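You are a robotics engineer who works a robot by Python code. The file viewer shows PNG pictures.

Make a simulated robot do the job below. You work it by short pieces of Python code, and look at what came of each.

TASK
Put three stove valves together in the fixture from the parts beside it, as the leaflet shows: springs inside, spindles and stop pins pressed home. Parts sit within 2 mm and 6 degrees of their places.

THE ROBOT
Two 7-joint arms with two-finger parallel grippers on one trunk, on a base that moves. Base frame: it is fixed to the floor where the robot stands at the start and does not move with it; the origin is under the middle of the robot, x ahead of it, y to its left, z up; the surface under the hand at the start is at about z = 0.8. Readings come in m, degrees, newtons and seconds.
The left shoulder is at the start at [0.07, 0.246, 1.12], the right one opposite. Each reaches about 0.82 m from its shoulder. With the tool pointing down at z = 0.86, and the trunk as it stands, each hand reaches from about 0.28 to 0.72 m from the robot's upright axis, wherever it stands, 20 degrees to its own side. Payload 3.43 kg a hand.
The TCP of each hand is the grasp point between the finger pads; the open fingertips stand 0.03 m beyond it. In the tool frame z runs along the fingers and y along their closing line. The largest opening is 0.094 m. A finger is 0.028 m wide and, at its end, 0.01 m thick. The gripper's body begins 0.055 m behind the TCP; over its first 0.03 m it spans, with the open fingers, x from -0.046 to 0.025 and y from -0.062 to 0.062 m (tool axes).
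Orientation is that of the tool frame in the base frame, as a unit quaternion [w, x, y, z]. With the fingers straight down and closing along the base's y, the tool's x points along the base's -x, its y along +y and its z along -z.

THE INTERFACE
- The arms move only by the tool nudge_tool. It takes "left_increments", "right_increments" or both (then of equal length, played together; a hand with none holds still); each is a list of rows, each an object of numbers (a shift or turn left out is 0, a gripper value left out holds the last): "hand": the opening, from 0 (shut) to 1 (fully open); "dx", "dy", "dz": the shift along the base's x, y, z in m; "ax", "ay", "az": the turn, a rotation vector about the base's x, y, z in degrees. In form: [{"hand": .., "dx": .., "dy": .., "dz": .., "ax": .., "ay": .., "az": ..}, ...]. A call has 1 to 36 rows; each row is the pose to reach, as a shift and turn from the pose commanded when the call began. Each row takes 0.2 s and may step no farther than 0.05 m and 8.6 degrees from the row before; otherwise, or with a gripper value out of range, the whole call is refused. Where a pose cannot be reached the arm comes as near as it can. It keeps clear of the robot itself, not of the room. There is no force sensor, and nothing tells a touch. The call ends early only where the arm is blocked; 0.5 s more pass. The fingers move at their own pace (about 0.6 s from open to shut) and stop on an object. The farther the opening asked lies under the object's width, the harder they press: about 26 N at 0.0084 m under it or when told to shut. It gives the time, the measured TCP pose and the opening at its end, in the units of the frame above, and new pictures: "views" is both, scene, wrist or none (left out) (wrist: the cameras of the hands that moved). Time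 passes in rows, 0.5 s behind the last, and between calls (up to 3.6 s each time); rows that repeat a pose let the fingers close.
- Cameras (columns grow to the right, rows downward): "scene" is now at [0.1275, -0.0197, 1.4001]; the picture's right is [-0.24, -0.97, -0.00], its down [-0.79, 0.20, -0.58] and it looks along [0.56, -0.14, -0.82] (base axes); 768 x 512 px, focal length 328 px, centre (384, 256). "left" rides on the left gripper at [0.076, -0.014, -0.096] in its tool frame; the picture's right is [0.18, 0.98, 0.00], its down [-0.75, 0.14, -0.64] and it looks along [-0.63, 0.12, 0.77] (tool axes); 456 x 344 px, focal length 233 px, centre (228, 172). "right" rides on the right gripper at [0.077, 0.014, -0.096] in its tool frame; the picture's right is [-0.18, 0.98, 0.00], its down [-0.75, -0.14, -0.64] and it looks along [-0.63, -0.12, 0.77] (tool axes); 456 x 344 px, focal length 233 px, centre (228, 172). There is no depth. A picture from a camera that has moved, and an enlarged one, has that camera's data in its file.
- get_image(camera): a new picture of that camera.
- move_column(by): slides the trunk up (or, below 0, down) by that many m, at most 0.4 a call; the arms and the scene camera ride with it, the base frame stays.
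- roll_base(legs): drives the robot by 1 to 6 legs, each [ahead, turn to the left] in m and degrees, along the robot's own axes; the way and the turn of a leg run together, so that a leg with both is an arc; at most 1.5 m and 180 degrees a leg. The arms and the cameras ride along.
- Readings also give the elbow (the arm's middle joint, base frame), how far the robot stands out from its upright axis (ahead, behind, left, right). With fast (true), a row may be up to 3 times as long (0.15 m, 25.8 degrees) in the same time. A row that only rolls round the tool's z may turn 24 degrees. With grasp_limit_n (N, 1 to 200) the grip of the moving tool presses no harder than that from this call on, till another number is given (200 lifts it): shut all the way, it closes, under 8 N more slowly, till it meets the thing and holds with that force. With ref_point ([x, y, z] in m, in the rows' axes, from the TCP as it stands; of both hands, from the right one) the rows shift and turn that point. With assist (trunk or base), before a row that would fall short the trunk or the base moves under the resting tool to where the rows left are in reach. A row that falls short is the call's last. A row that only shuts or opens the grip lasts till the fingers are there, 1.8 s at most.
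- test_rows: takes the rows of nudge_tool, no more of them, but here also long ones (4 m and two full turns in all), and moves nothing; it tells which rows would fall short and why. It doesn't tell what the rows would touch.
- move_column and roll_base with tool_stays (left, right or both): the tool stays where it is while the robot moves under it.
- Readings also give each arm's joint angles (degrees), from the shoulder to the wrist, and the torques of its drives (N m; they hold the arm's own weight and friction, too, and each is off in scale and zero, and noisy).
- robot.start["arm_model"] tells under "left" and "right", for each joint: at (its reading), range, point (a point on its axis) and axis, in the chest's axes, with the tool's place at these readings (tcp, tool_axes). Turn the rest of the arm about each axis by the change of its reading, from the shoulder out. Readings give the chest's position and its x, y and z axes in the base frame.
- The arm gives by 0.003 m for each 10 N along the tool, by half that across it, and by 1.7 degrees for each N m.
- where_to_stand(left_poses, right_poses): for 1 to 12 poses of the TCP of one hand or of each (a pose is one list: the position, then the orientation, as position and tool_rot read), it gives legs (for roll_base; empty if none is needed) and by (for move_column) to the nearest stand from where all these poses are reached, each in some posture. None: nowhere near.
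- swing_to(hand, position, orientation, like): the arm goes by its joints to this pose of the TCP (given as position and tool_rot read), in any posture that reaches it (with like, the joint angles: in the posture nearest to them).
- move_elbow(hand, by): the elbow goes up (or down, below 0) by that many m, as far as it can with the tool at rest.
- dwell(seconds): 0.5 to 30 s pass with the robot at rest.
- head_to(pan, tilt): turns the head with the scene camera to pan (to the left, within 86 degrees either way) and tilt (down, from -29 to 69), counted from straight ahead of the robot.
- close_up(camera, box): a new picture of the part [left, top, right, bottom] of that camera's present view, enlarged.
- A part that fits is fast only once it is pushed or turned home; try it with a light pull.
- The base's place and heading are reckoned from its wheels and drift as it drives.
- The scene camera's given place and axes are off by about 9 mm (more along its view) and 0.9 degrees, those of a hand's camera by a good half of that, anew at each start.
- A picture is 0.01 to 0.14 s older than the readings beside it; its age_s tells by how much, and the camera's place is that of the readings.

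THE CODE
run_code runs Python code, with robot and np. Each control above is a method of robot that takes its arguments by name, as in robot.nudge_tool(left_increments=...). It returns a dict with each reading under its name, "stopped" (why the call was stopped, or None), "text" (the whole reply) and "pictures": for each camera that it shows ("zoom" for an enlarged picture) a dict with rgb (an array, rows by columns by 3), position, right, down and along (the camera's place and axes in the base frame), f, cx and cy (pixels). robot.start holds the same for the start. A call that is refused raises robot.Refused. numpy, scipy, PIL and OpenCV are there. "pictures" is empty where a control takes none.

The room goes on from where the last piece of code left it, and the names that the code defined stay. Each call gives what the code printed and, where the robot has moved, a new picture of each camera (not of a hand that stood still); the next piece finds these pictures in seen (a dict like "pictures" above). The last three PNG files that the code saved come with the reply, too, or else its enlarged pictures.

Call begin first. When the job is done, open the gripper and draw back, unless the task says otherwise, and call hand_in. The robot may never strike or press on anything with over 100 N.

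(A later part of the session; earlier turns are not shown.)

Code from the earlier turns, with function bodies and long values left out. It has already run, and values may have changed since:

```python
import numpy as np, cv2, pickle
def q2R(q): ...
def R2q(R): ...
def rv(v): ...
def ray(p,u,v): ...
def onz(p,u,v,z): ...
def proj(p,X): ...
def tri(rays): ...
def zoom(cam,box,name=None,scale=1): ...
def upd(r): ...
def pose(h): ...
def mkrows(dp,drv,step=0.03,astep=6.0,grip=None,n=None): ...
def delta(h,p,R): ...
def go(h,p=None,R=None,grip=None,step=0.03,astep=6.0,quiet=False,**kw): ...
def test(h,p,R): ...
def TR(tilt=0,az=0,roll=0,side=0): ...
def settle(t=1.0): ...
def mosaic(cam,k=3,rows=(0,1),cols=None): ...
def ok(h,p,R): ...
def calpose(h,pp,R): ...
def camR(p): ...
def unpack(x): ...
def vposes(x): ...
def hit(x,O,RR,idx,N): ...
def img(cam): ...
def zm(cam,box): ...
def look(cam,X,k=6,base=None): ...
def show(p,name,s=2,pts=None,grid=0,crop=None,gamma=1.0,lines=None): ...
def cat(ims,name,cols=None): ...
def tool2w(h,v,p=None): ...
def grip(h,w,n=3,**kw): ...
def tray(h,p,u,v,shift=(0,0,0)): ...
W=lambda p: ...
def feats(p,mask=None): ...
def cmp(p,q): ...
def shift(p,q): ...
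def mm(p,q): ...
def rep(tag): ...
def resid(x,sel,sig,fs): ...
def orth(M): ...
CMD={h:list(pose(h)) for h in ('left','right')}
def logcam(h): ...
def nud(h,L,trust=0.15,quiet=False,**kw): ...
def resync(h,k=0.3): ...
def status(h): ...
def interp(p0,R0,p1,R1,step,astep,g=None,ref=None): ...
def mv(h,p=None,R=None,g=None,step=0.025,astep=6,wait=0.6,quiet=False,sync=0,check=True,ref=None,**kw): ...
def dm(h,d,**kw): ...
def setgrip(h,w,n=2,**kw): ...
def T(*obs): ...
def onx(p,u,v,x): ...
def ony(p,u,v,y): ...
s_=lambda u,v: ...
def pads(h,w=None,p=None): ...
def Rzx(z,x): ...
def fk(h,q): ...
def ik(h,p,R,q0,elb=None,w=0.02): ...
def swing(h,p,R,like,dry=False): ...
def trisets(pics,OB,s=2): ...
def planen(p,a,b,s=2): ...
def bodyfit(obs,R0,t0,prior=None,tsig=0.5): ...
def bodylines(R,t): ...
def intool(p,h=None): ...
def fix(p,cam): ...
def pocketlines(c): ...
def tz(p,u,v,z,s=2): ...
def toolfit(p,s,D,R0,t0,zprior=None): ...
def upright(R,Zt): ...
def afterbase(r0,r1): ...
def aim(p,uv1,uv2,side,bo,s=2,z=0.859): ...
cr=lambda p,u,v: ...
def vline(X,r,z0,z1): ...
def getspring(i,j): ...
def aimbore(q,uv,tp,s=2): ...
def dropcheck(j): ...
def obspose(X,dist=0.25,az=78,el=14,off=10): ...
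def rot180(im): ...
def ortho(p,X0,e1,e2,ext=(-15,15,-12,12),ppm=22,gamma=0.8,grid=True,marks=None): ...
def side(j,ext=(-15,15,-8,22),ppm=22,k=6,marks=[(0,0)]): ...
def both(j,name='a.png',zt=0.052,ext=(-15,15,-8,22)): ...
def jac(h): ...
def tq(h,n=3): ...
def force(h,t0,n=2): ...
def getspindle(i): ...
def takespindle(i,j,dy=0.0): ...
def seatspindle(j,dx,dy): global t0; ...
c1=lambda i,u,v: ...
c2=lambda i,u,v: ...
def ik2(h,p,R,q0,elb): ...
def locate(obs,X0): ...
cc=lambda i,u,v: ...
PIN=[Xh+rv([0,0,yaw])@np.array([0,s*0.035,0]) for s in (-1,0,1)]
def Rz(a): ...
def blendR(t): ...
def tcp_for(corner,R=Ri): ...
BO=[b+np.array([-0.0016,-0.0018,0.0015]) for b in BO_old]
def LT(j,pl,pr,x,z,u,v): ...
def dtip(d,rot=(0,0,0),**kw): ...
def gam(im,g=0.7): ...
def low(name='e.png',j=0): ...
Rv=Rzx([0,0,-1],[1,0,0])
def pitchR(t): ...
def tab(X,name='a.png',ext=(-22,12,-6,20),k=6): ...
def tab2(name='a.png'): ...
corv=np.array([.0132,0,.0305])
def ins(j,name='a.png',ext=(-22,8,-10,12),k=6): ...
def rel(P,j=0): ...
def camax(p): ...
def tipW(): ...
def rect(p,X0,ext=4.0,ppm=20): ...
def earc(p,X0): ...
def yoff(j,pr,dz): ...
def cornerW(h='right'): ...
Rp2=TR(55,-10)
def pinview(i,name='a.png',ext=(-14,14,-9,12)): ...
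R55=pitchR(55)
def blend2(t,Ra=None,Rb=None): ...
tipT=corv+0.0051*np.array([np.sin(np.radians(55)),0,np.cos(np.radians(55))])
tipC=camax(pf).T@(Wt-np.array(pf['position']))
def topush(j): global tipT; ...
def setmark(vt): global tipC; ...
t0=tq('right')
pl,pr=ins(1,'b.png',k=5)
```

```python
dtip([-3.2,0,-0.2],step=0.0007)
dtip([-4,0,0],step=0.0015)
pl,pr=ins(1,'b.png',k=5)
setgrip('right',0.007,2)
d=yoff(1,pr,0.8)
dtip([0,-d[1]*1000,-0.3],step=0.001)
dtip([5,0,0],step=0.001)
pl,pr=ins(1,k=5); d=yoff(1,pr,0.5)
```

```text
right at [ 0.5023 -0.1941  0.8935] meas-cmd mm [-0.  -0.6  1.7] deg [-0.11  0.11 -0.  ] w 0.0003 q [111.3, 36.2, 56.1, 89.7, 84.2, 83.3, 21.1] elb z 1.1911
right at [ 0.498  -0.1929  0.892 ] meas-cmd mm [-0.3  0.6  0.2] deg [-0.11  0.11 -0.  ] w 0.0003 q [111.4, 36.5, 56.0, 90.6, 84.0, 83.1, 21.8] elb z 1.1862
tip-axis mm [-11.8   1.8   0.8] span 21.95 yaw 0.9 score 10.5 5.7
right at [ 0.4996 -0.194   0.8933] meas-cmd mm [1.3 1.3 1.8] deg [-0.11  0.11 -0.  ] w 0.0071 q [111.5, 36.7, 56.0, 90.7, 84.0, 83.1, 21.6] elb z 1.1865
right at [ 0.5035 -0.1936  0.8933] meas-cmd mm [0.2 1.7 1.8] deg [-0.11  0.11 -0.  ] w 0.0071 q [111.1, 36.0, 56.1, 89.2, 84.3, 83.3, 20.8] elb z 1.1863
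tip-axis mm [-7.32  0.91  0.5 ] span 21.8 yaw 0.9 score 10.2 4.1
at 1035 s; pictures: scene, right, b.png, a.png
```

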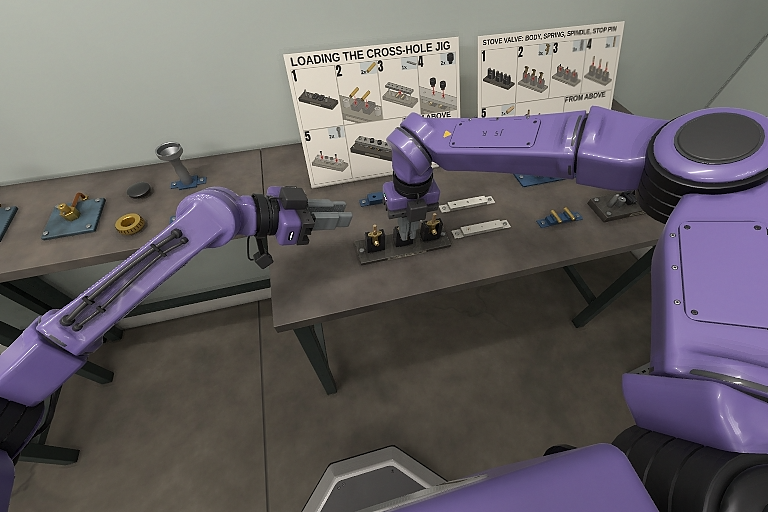

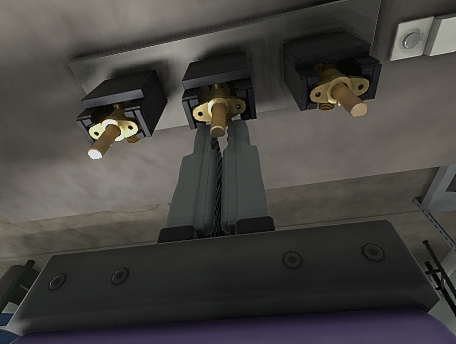

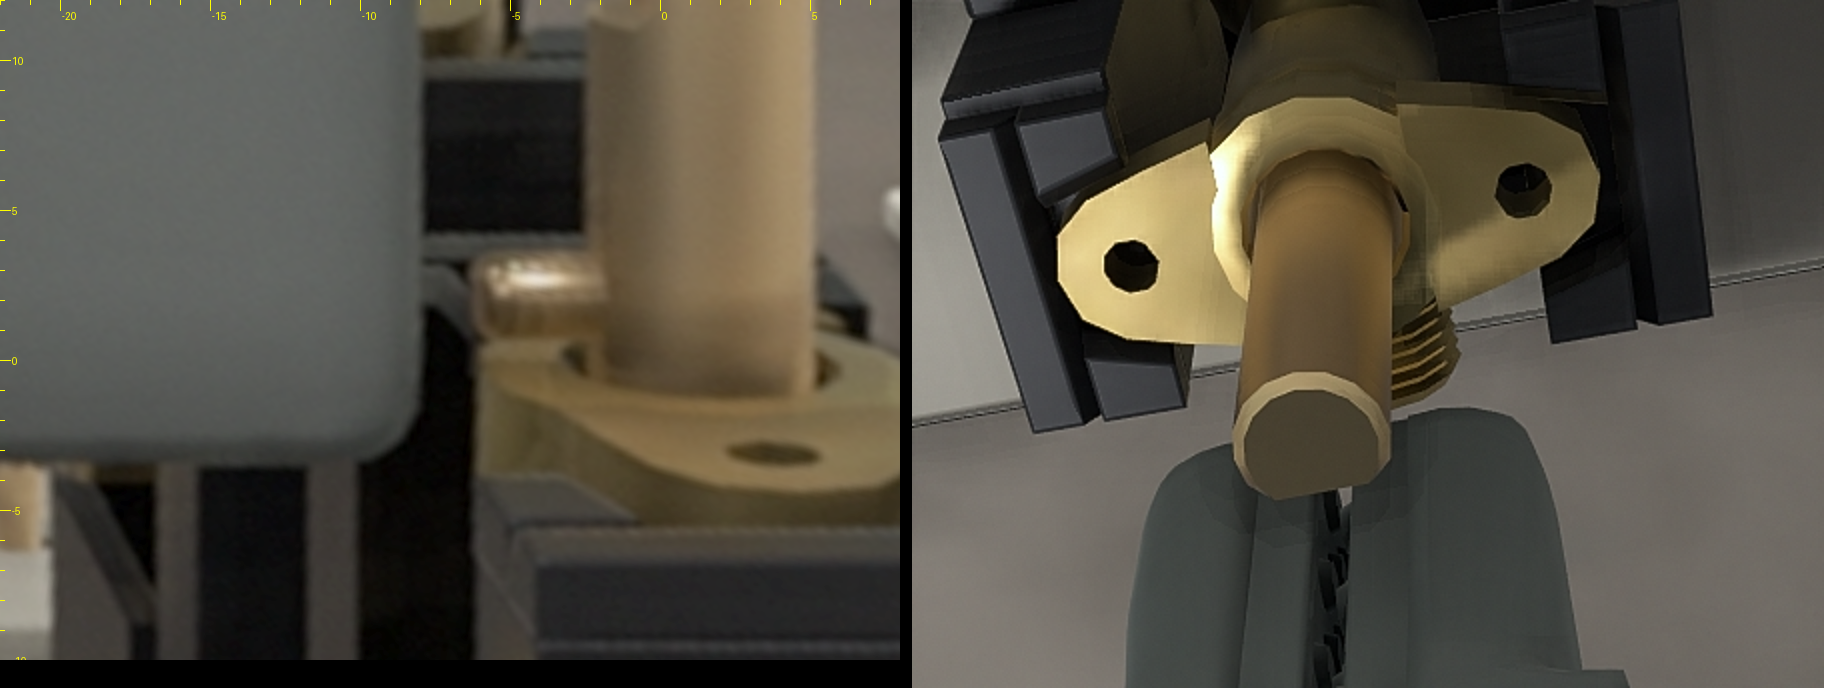

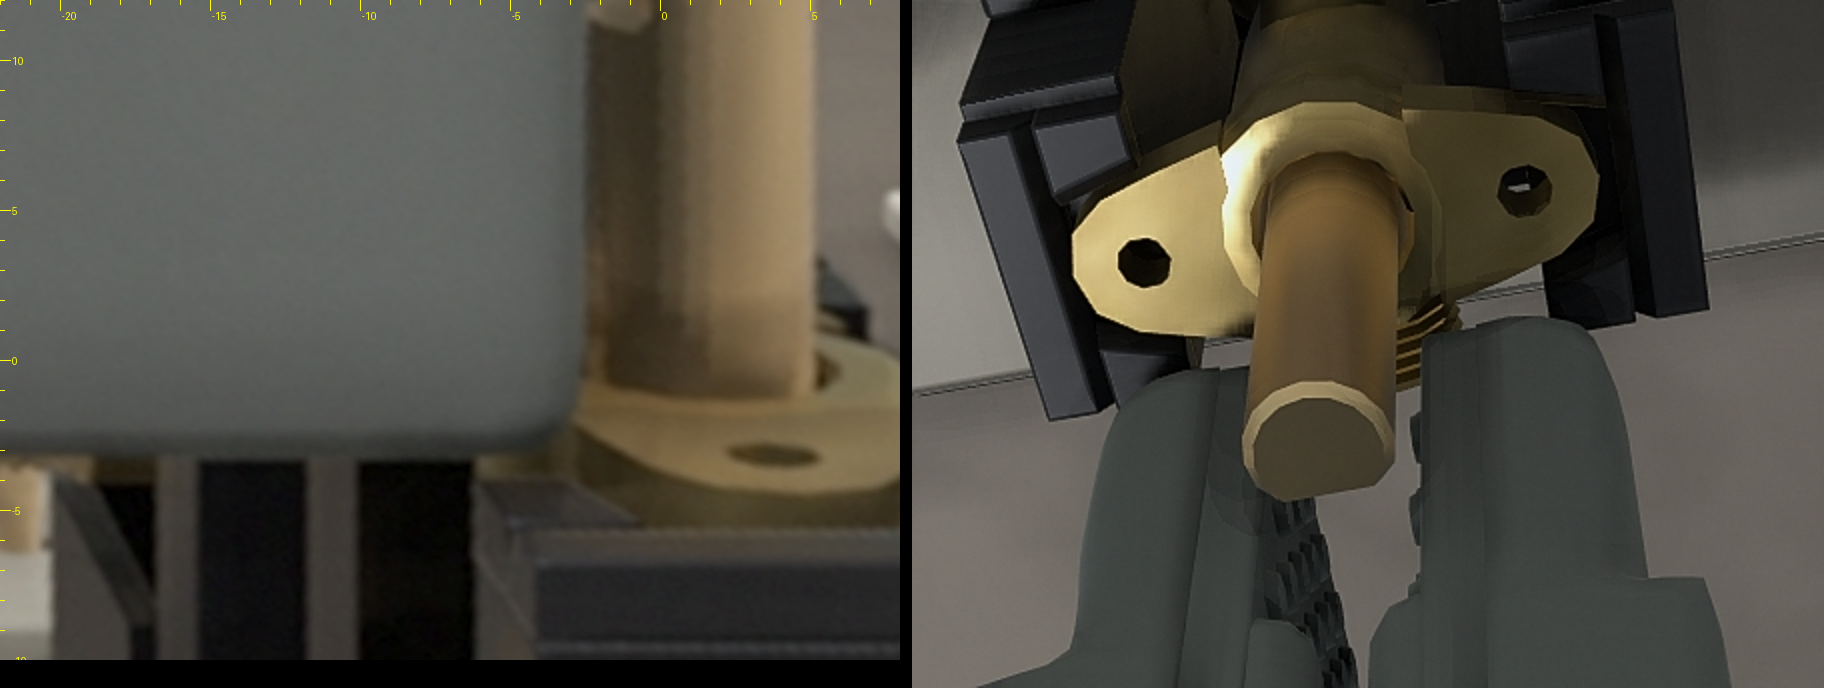

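```python
dtip([0.5,-0.8,0.6],step=0.0006)
dtip([2.3,0,0],step=0.0006)
pl,pr=ins(1,'b.png',k=5); d=yoff(1,pr,0.5)
```

```text
right at [ 0.5041 -0.1948  0.8937] meas-cmd mm [0.3 1.3 1.6] deg [-0.11 -0.   -0.  ] w 0.0071 q [111.2, 36.1, 56.1, 89.1, 84.4, 83.4, 20.5] elb z 1.1892
right at [ 0.5063 -0.1956  0.8934] meas-cmd mm [0.2 0.5 1.3] deg [-0.23 -0.   -0.  ] w 0.0071 q [110.9, 35.7, 56.2, 88.2, 84.5, 83.5, 20.1] elb z 1.1868
tip-axis mm [-4.03 -0.01  0.5 ] span 21.7 yaw 1.2 score 9.8 3.0
at 1038 s; pictures: scene, right, b.png
```

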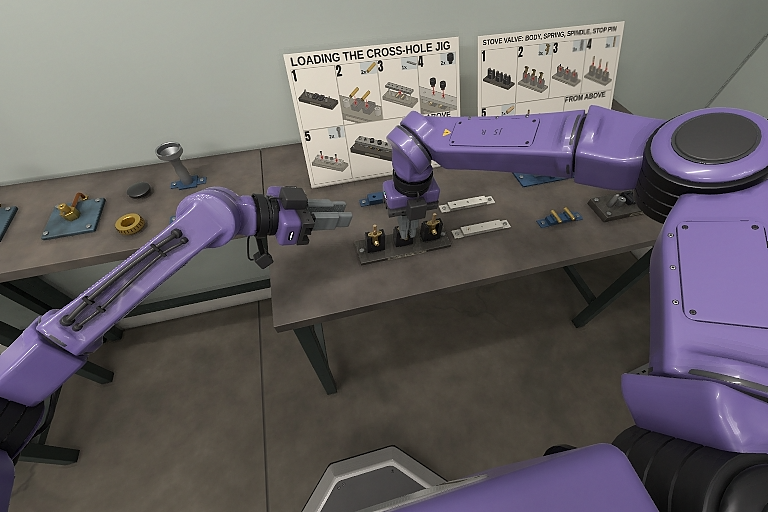

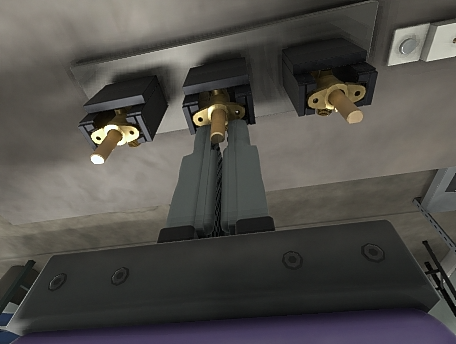

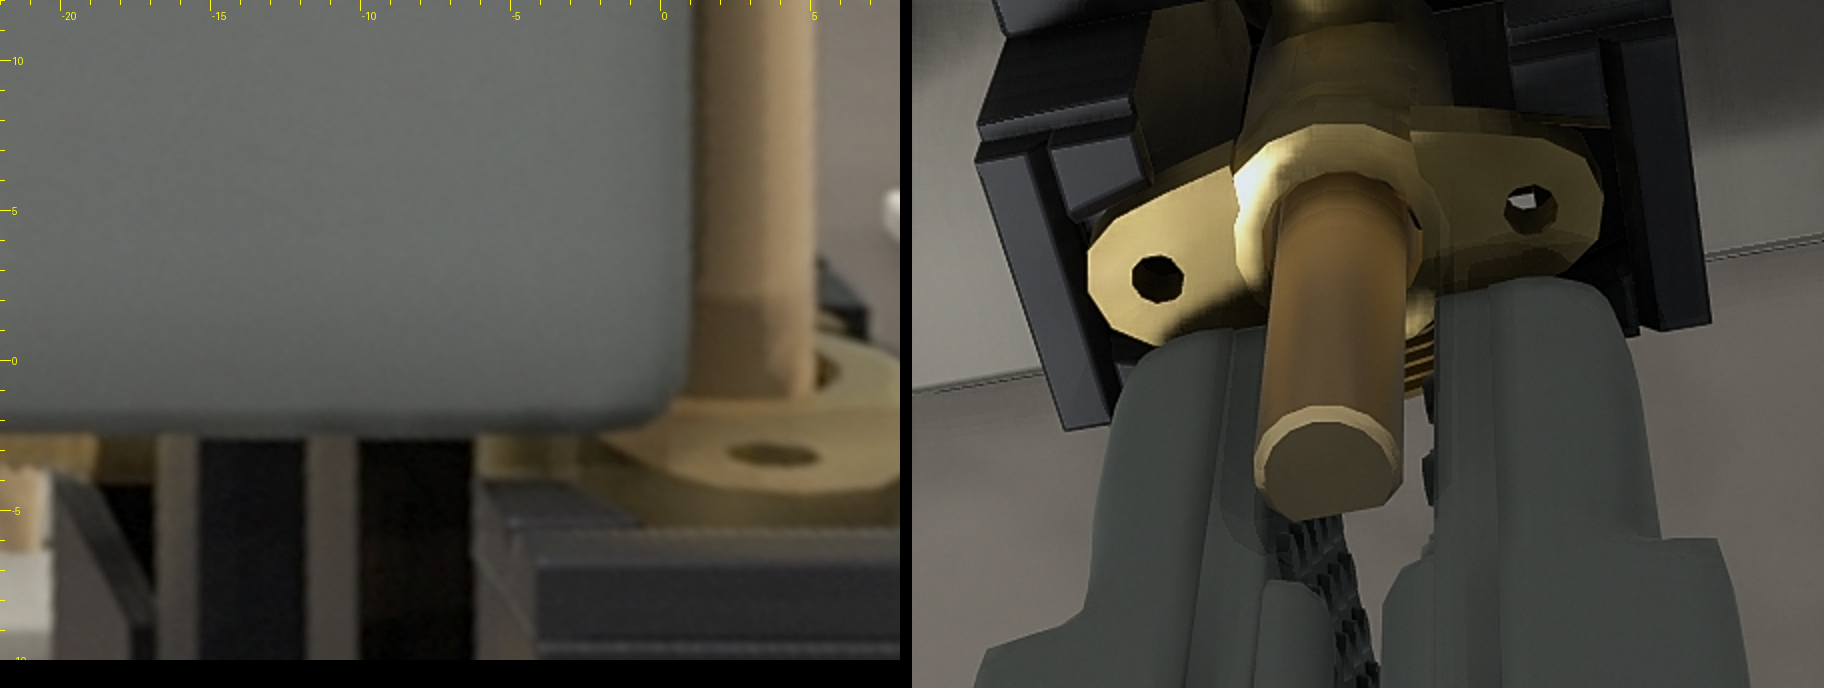

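```python
dtip([-0.9,0,-0.3],step=0.0006)
setgrip('right',0.0,5,grasp_limit_n=6)
status('right')
pl,pr=ins(1,'c.png',k=5); d=yoff(1,pr,0.5)
t0=tq('right')
dtip([-2.0,0,0],step=0.0005)
print(force('right',t0))
pl,pr=ins(1,'b.png',k=5); d=yoff(1,pr,0.5)
```

```text
right at [ 0.5044 -0.195   0.8913] meas-cmd mm [-0.8  1.1 -0.5] deg [-0.23 -0.   -0.  ] w 0.0071 q [111.1, 36.0, 56.1, 88.8, 84.4, 83.4, 20.4] elb z 1.1858
right at [ 0.5044 -0.1949  0.8912] meas-cmd mm [-0.8  1.2 -0.6] deg [-0.11 -0.   -0.  ] w 0.0022 q [111.0, 36.0, 56.1, 88.8, 84.4, 83.4, 20.4] elb z 1.1858
tip-axis mm [-5.45  0.12  0.5 ] span 21.76 yaw 1.4 score 9.4 4.0
right at [ 0.5044 -0.1951  0.8929] meas-cmd mm [1.2 1.  1.1] deg [-0.23 -0.   -0.  ] w 0.0022 q [111.2, 36.2, 56.1, 89.3, 84.2, 83.3, 20.8] elb z 1.1864
[-4.1 -0.5  0.6]
tip-axis mm [-5.55  0.27  0.5 ] span 21.8 yaw 0.4 score 9.9 3.3
at 1045 s; pictures: scene, right, c.png, b.png
```

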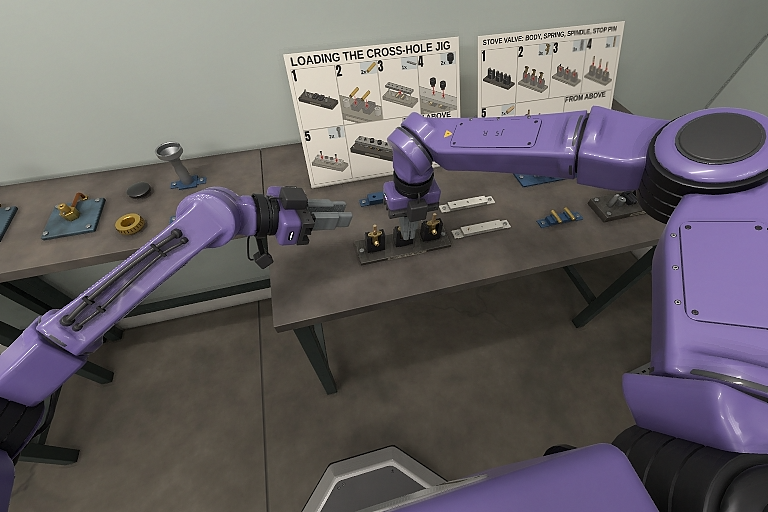

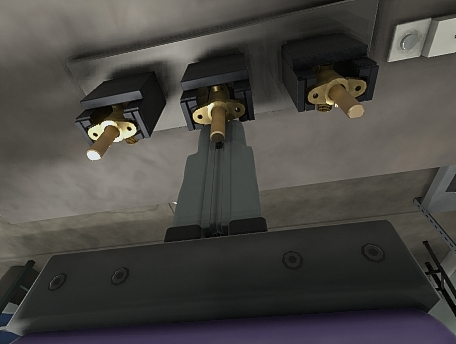

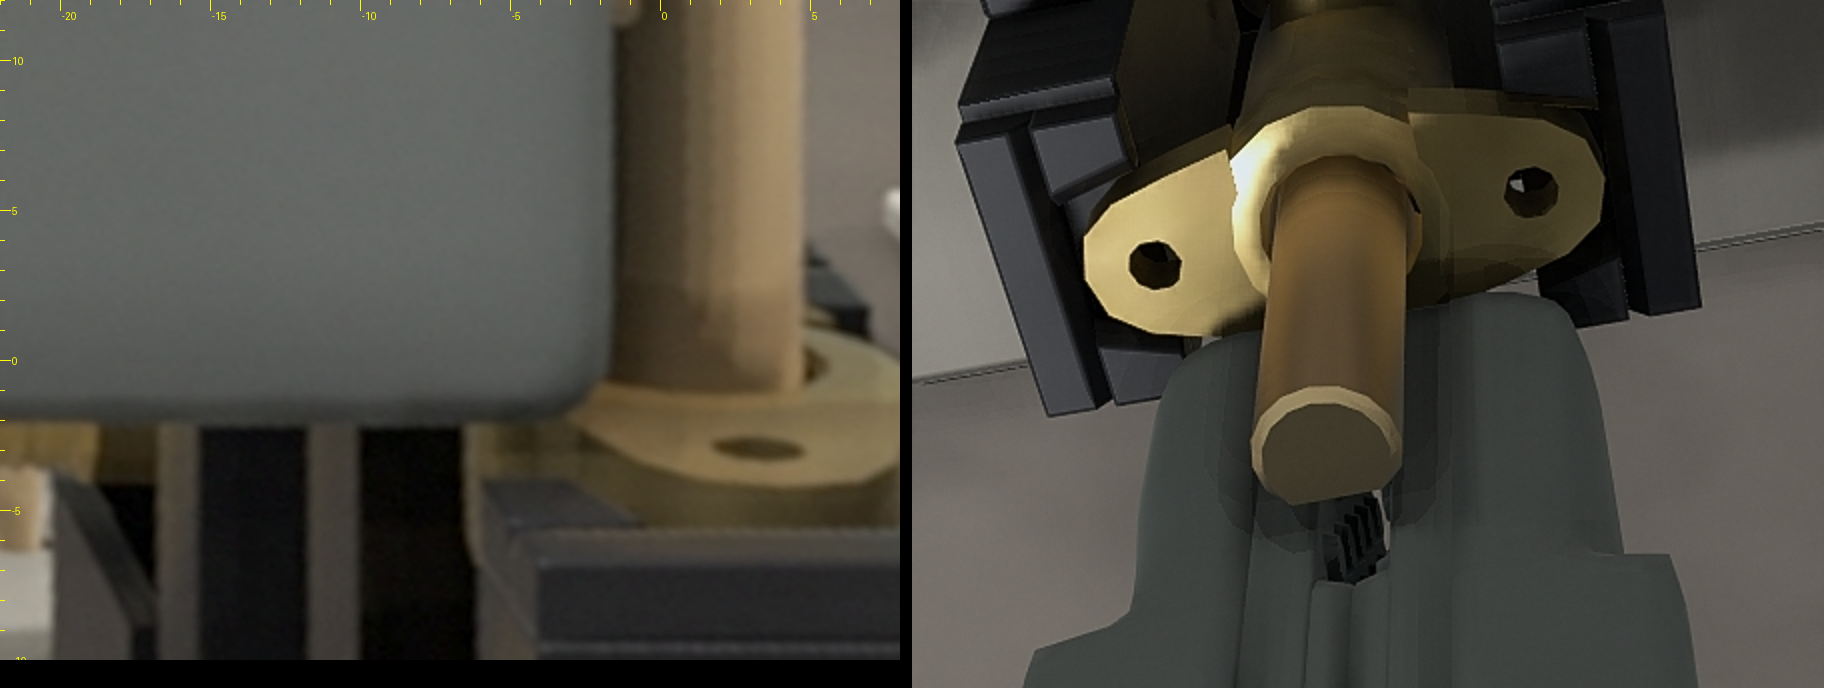

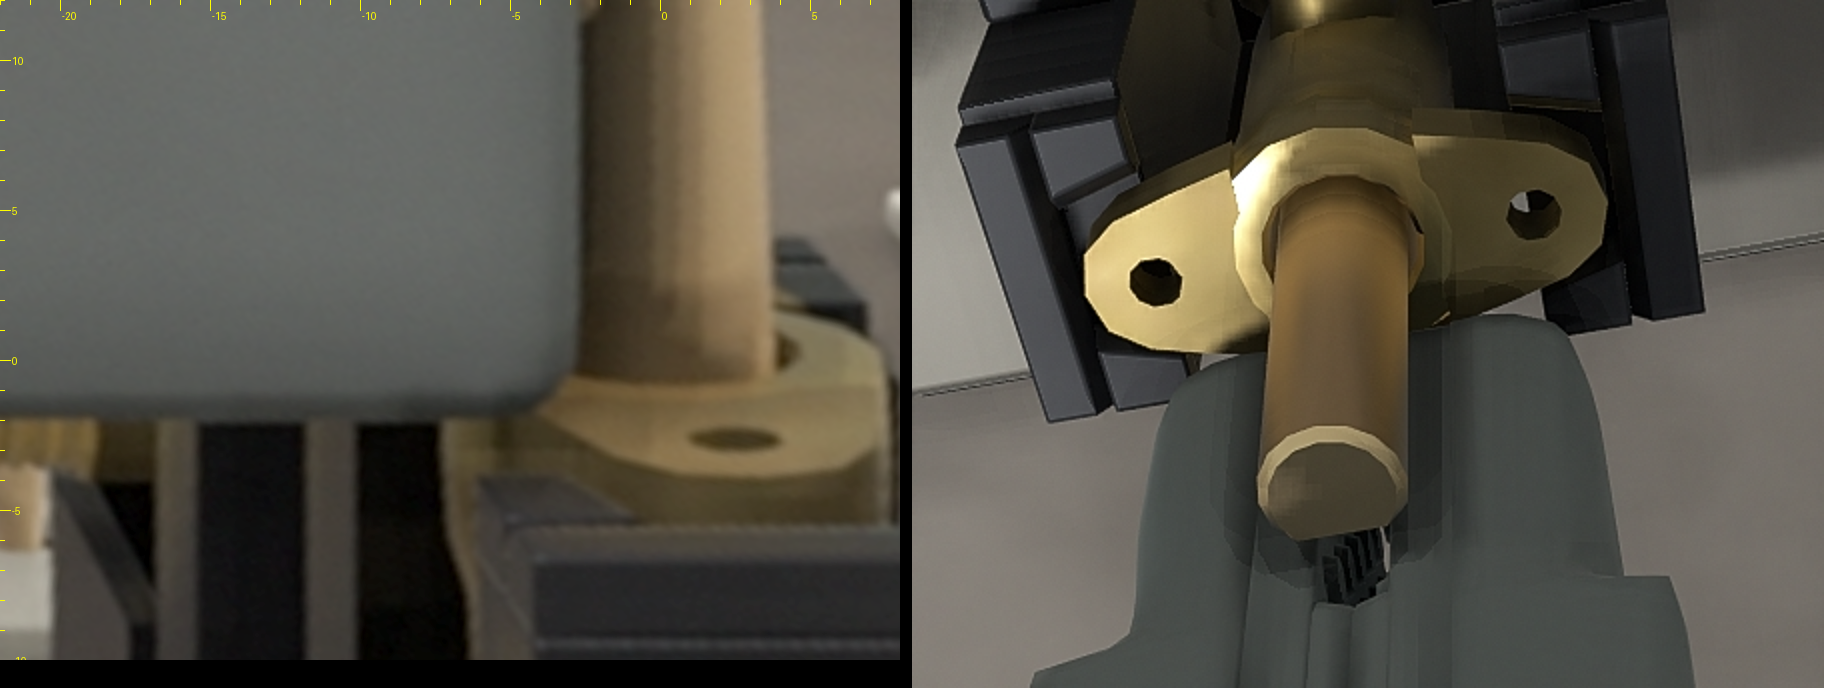

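```python
dtip([1.5,0,-0.1],step=0.0005)
setgrip('right',0.007,3)
dtip([-1.0,0,0.6],step=0.0007)
dtip([-12,0,1],step=0.002)
pl,pr=ins(1,'b.png',k=5)
mv('right',[0.475,-0.20,0.93],Rv,g=0.008)
mv('right',[0.48,-0.33,0.93],R55,astep=7)
mv('right',[0.50,-0.36,0.93],blend2(2/3),astep=7)
mv('right',[0.505,-0.37,0.93],blend2(1/3),astep=7)
```

```text
right at [ 0.5047 -0.1951  0.8928] meas-cmd mm [0.  1.  1.1] deg [-0.23  0.11 -0.  ] w 0.0022 q [111.1, 36.0, 56.1, 89.0, 84.3, 83.3, 20.6] elb z 1.1821
right at [ 0.504  -0.1949  0.8934] meas-cmd mm [0.3 1.2 1.1] deg [-0.23  0.11 -0.  ] w 0.0068 q [111.2, 36.1, 56.1, 89.2, 84.3, 83.4, 20.7] elb z 1.1899
right at [ 0.4921 -0.1938  0.893 ] meas-cmd mm [ 0.4  2.3 -0.3] deg [-0.23  0.11 -0.  ] w 0.0068 q [112.2, 37.7, 55.8, 92.6, 83.6, 83.1, 22.5] elb z 1.1888
right at [ 0.4752 -0.1983  0.9307] meas-cmd mm [0.2 1.7 0.7] deg [-0.23  0.11 -0.  ] w 0.0068 q [117.8, 40.8, 55.8, 97.6, 83.8, 87.2, 22.1] elb z 1.209
right at [ 0.4798 -0.3294  0.9302] meas-cmd mm [-0.2  0.6  0.2] deg [-0.14 -0.02  0.07] w 0.0068 q [127.1, 76.1, 45.4, 121.1, 47.7, 63.6, 35.6] elb z 1.1531
right at [ 0.4987 -0.3597  0.9301] meas-cmd mm [-1.3  0.3  0.1] deg [-0.08 -0.13  0.18] w 0.0068 q [133.1, 77.1, 36.4, 119.0, 41.6, 56.0, -16.9] elb z 1.1529
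right at [ 0.5049 -0.3699  0.9302] meas-cmd mm [-0.1  0.1  0.2] deg [-0.05 -0.07  0.01] w 0.0068 q [138.7, 76.3, 27.2, 120.5, 29.2, 52.4, -62.1] elb z 1.1617
at 1061 s; pictures: scene, right, b.png
```

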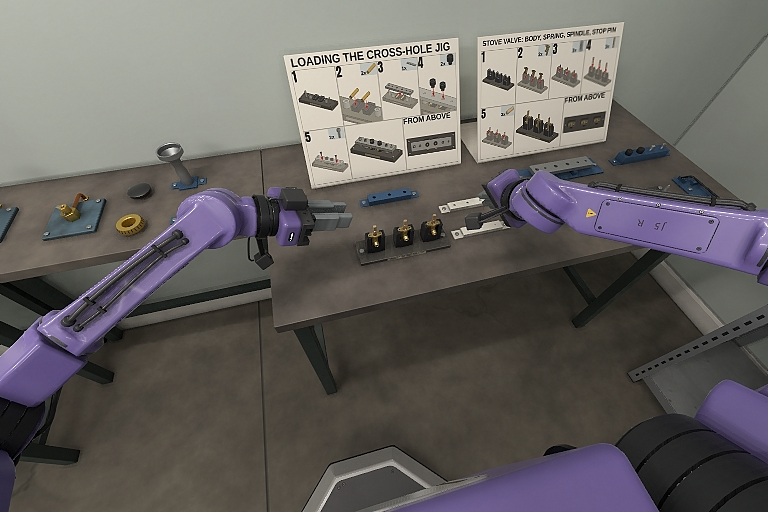

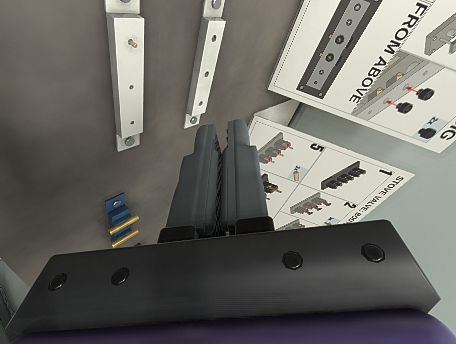

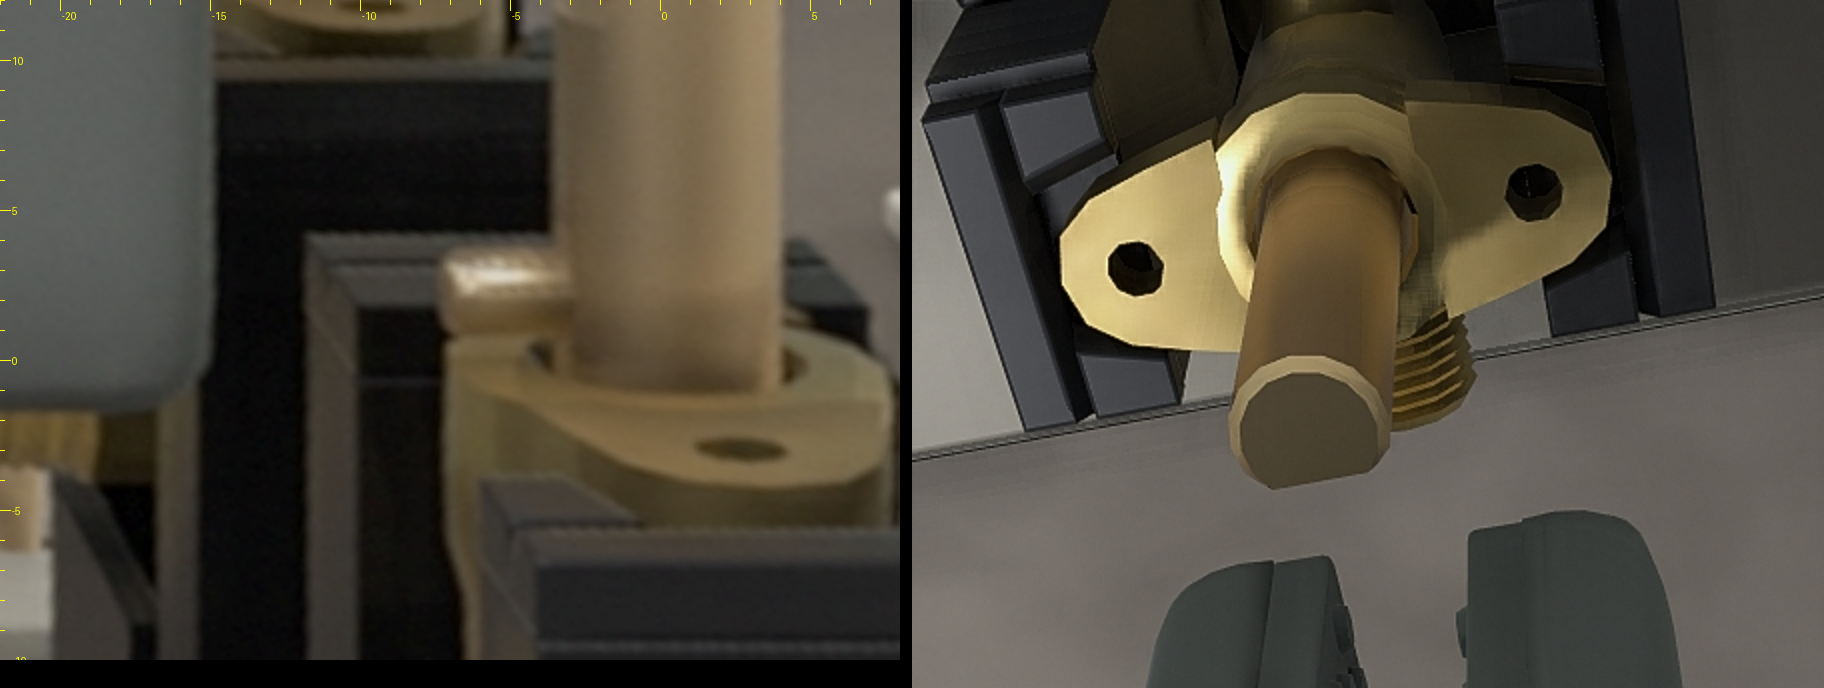

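```python
mv('right',[0.505,-0.36,0.925],Rp2,astep=7)
pp,Ro=obspose(PIN[2],dist=0.37,az=74,el=15)
print(pp,pp+Ro@np.array([0.076,-0.014,-0.096]),pp+Ro@np.array([0,0,0.03]),test('left',pp,Ro))
mv('left',pp,Ro,step=0.015)
mv('right',PIN[2]+[-0.0004,0,0.006]-Rp2@corv,Rp2,step=0.012,g=0.008)
pl,pr=pinview(2)
```

```text
right at [ 0.5042 -0.3595  0.9259] meas-cmd mm [-0.8  0.5  0.9] deg [ 0.14  0.26 -0.16] w 0.0068 q [145.8, 63.6, 12.9, 123.3, 13.1, 50.6, -92.8] elb z 1.2073
[ 0.4741 -0.1263  0.9393] [ 0.4278 -0.0156  0.911 ] [ 0.4816 -0.1524  0.9266] every row is in reach
left at [ 0.4743 -0.1257  0.9386] meas-cmd mm [ 0.2  0.6 -0.7] deg [-0.43 -0.15  0.06] w 0.0199 q [63.6, 24.1, 105.1, 95.8, -92.7, -35.9, -3.6] elb z 0.9946
right at [ 0.508  -0.352   0.8505] meas-cmd mm [0.4 0.6 0.5] deg [ 0.14  0.26 -0.16] w 0.0068 q [124.7, 60.6, 21.8, 117.6, -2.3, 52.5, -79.8] elb z 1.1745
at 1069 s; pictures: scene, right, left, a.png
```

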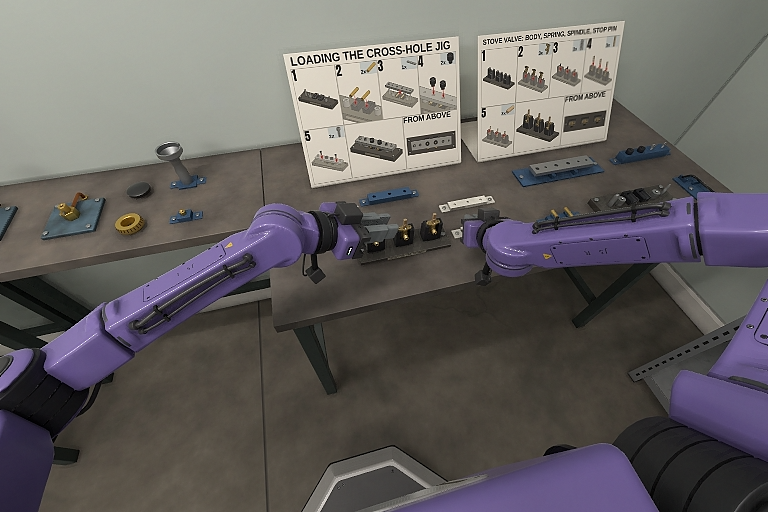

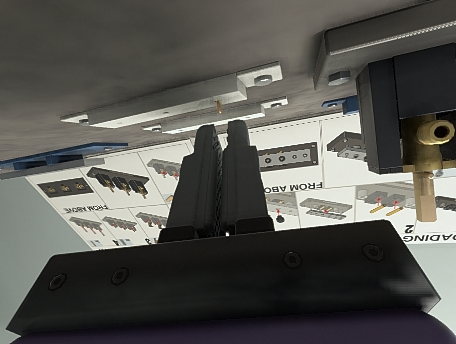

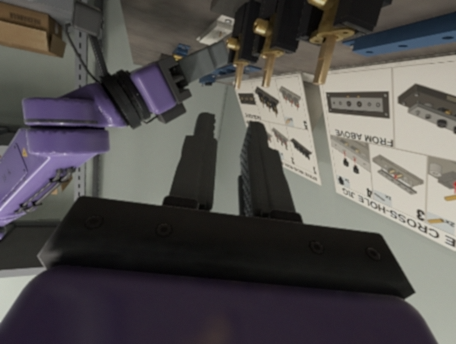

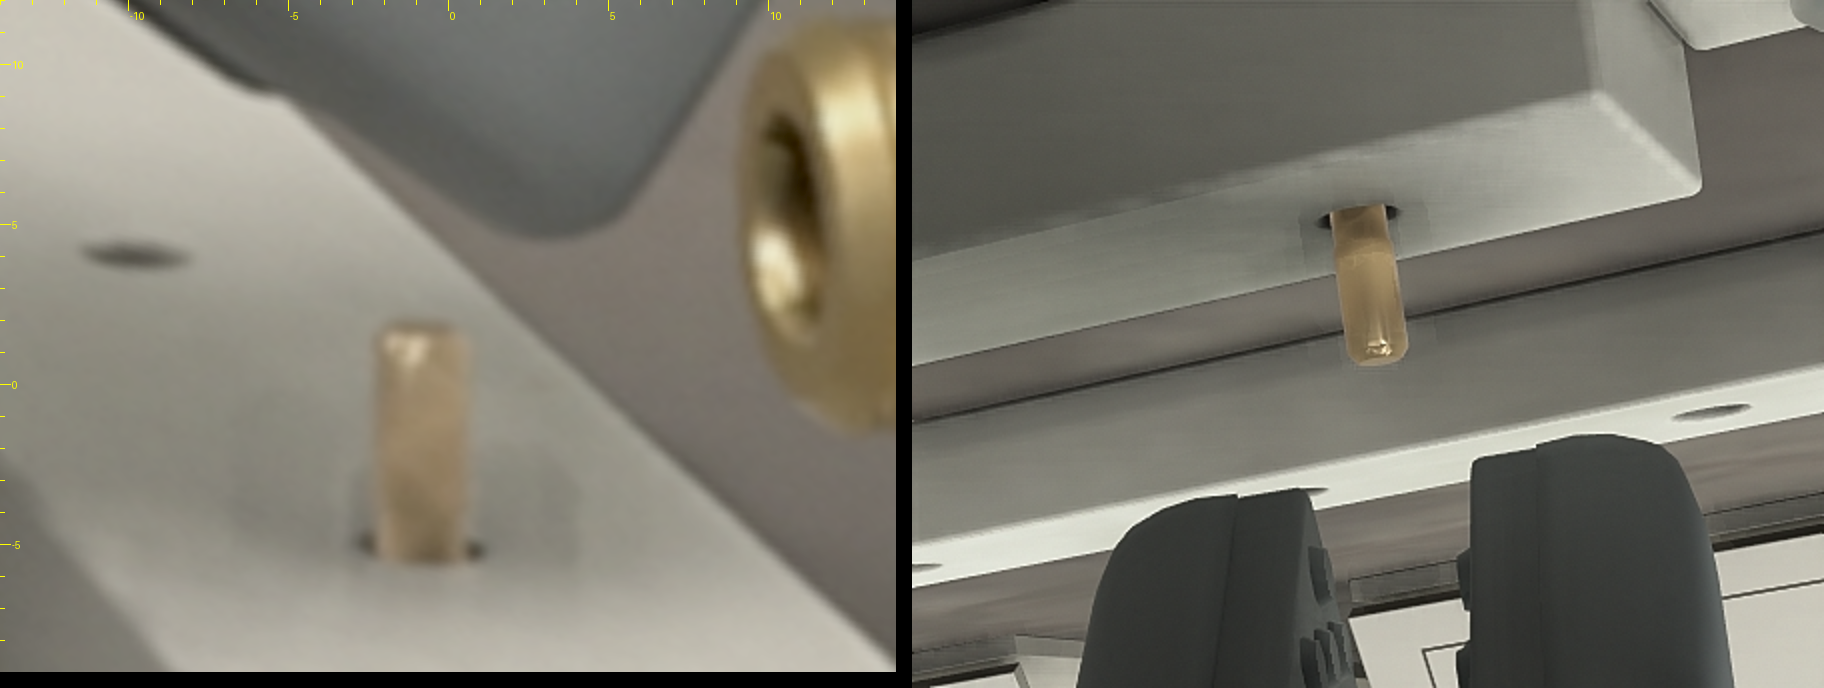

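```python
dm('right',[-0.3,0,-6.5],step=0.002)
dm('right',[0,0,-3.2],step=0.001)
pl,pr=pinview(2)
```

```text
right at [ 0.5066 -0.3514  0.8446] meas-cmd mm [-0.7  1.2  1.1] deg [ 0.14  0.26 -0.16] w 0.0068 q [123.3, 60.3, 22.1, 117.2, -3.6, 52.7, -78.7] elb z 1.1741
right at [ 0.508  -0.352   0.8414] meas-cmd mm [0.7 0.6 1.1] deg [ 0.14  0.26 -0.16] w 0.0068 q [122.5, 59.9, 22.4, 116.9, -4.0, 52.9, -78.1] elb z 1.1706
at 1073 s; pictures: scene, right, a.png
```

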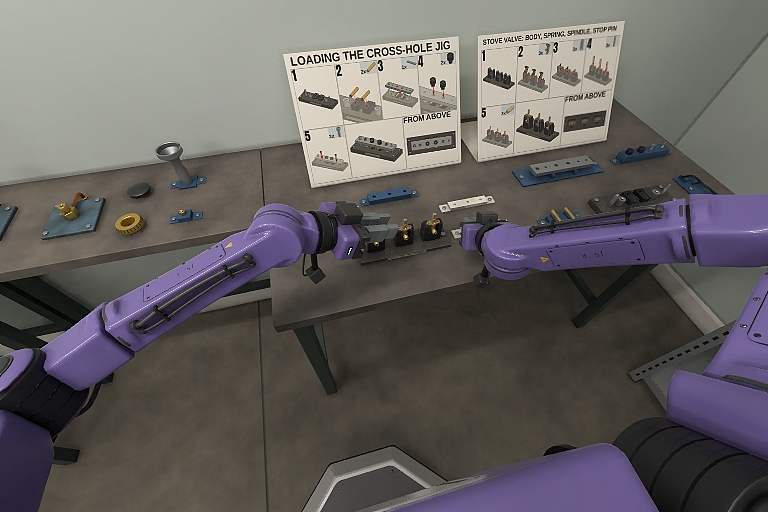

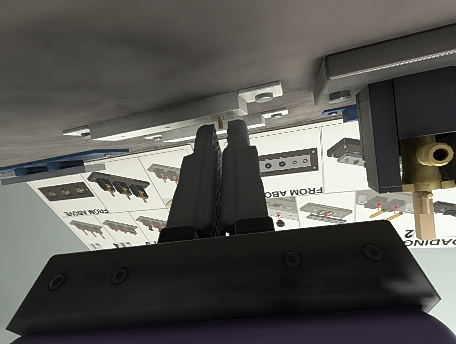

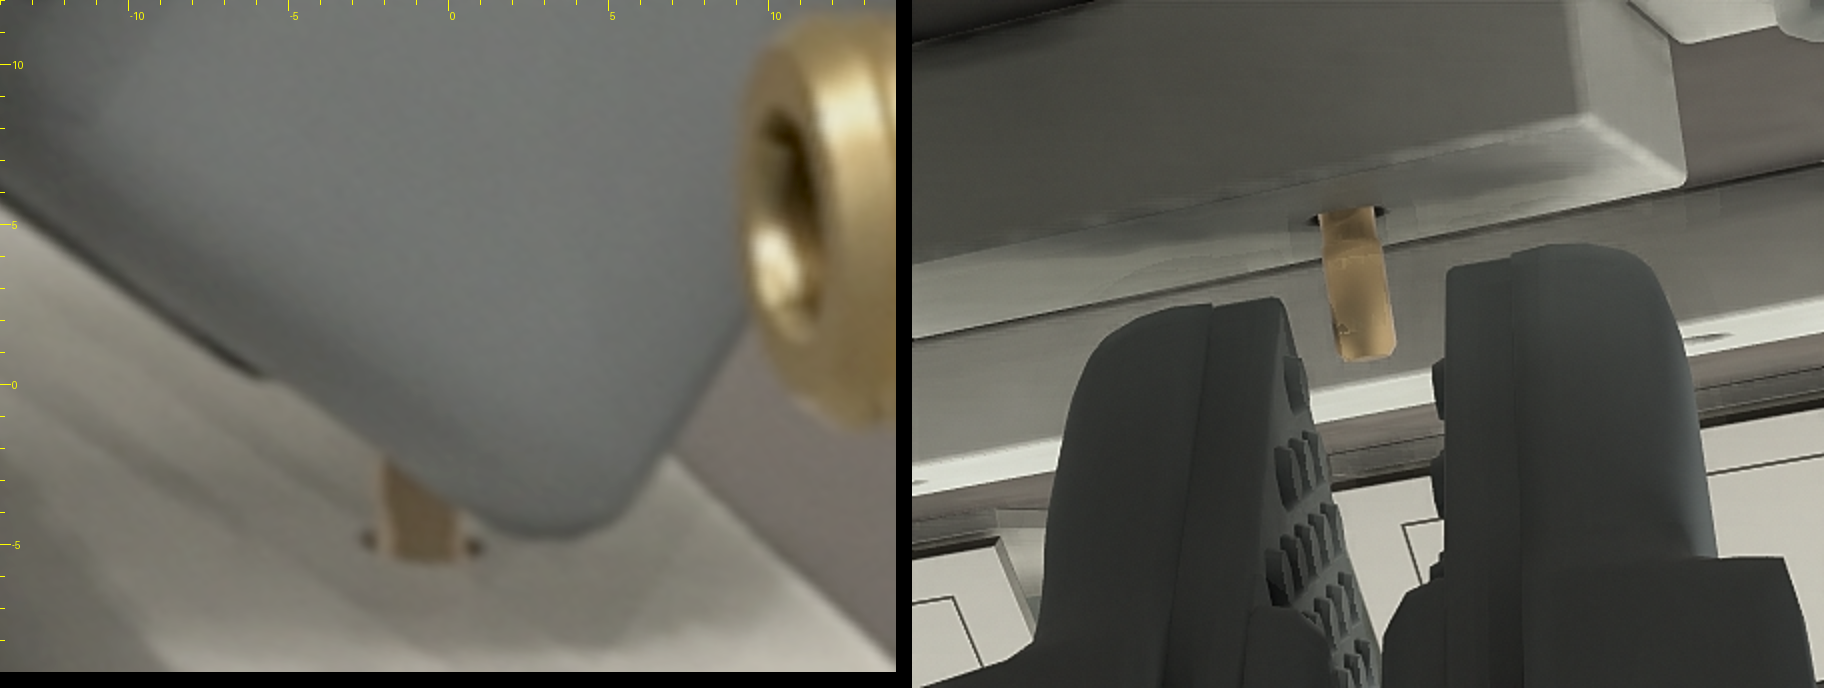

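```python
dm('right',[-0.3,-0.1,-0.7],step=0.001)
pl,pr=pinview(2)
```

```text
right at [ 0.5067 -0.3516  0.8407] meas-cmd mm [-0.3  1.1  1.1] deg [ 0.14  0.26 -0.16] w 0.0068 q [122.2, 59.8, 22.5, 116.7, -4.2, 52.8, -77.9] elb z 1.1715
at 1074 s; pictures: scene, a.png
```

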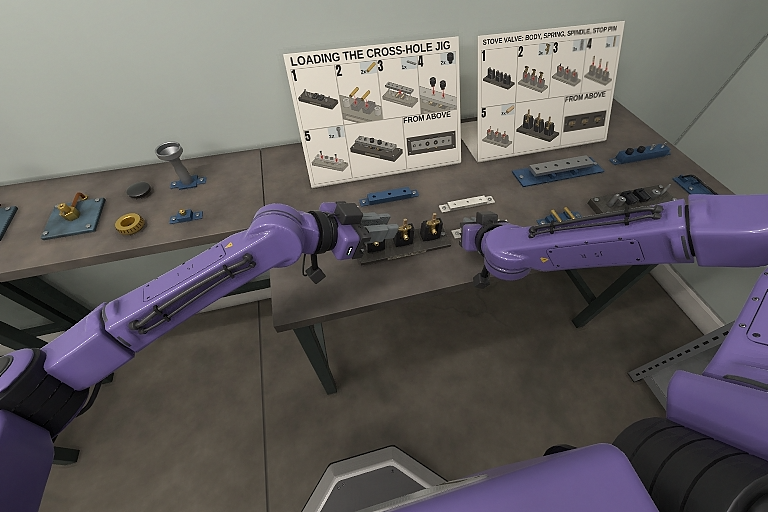

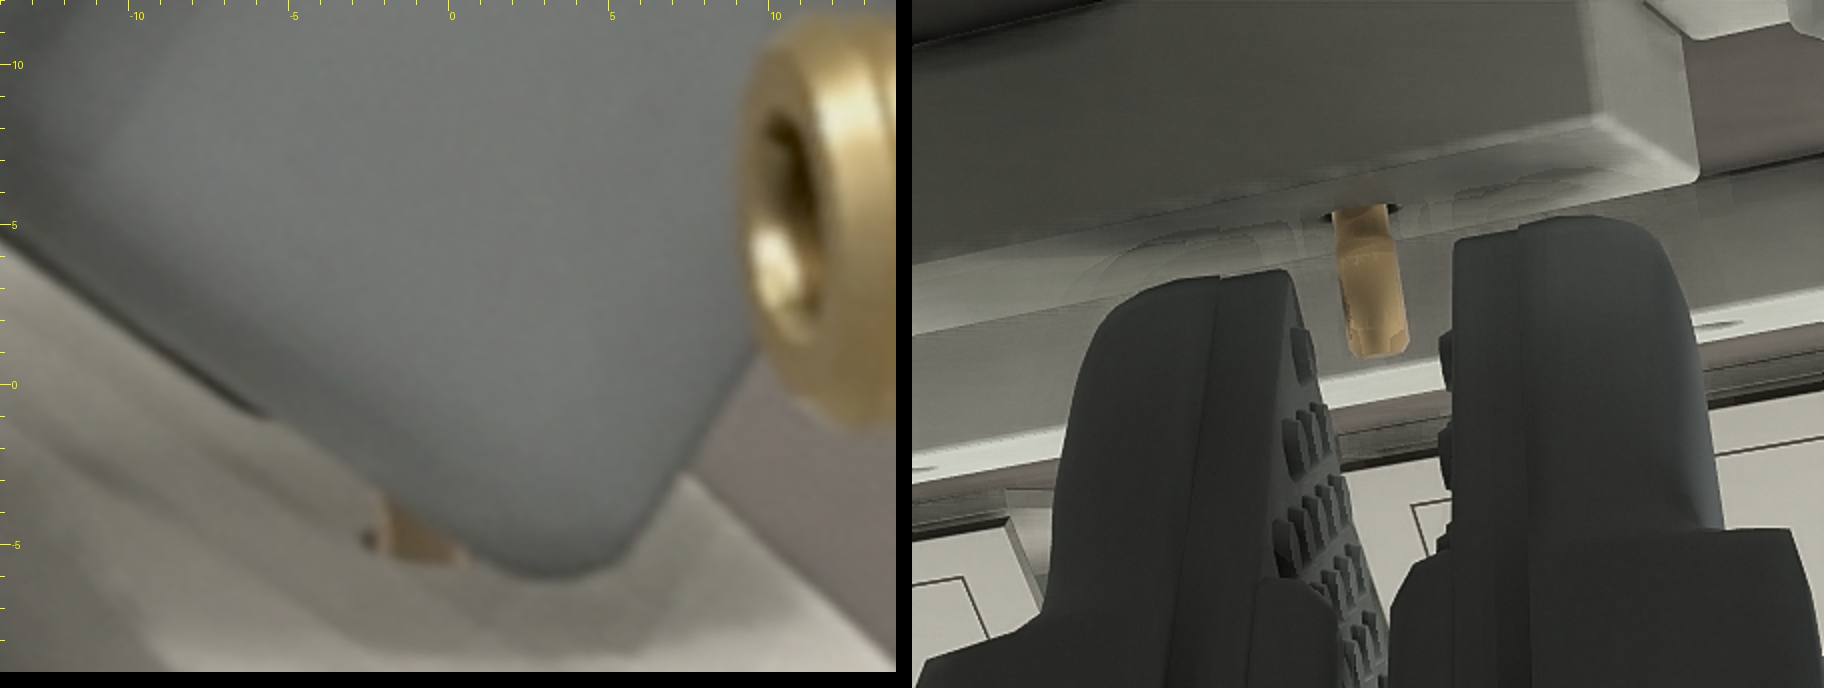

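```python
dm('right',[-0.7,0.0,0.1],step=0.001)
pl,pr=pinview(2)
```

```text
right at [ 0.5071 -0.3516  0.8396] meas-cmd mm [ 0.8  1.1 -0.1] deg [ 0.14  0.26 -0.16] w 0.0068 q [122.3, 59.9, 22.4, 116.9, -4.3, 53.0, -77.9] elb z 1.1715
at 1075 s; pictures: scene, a.png
```

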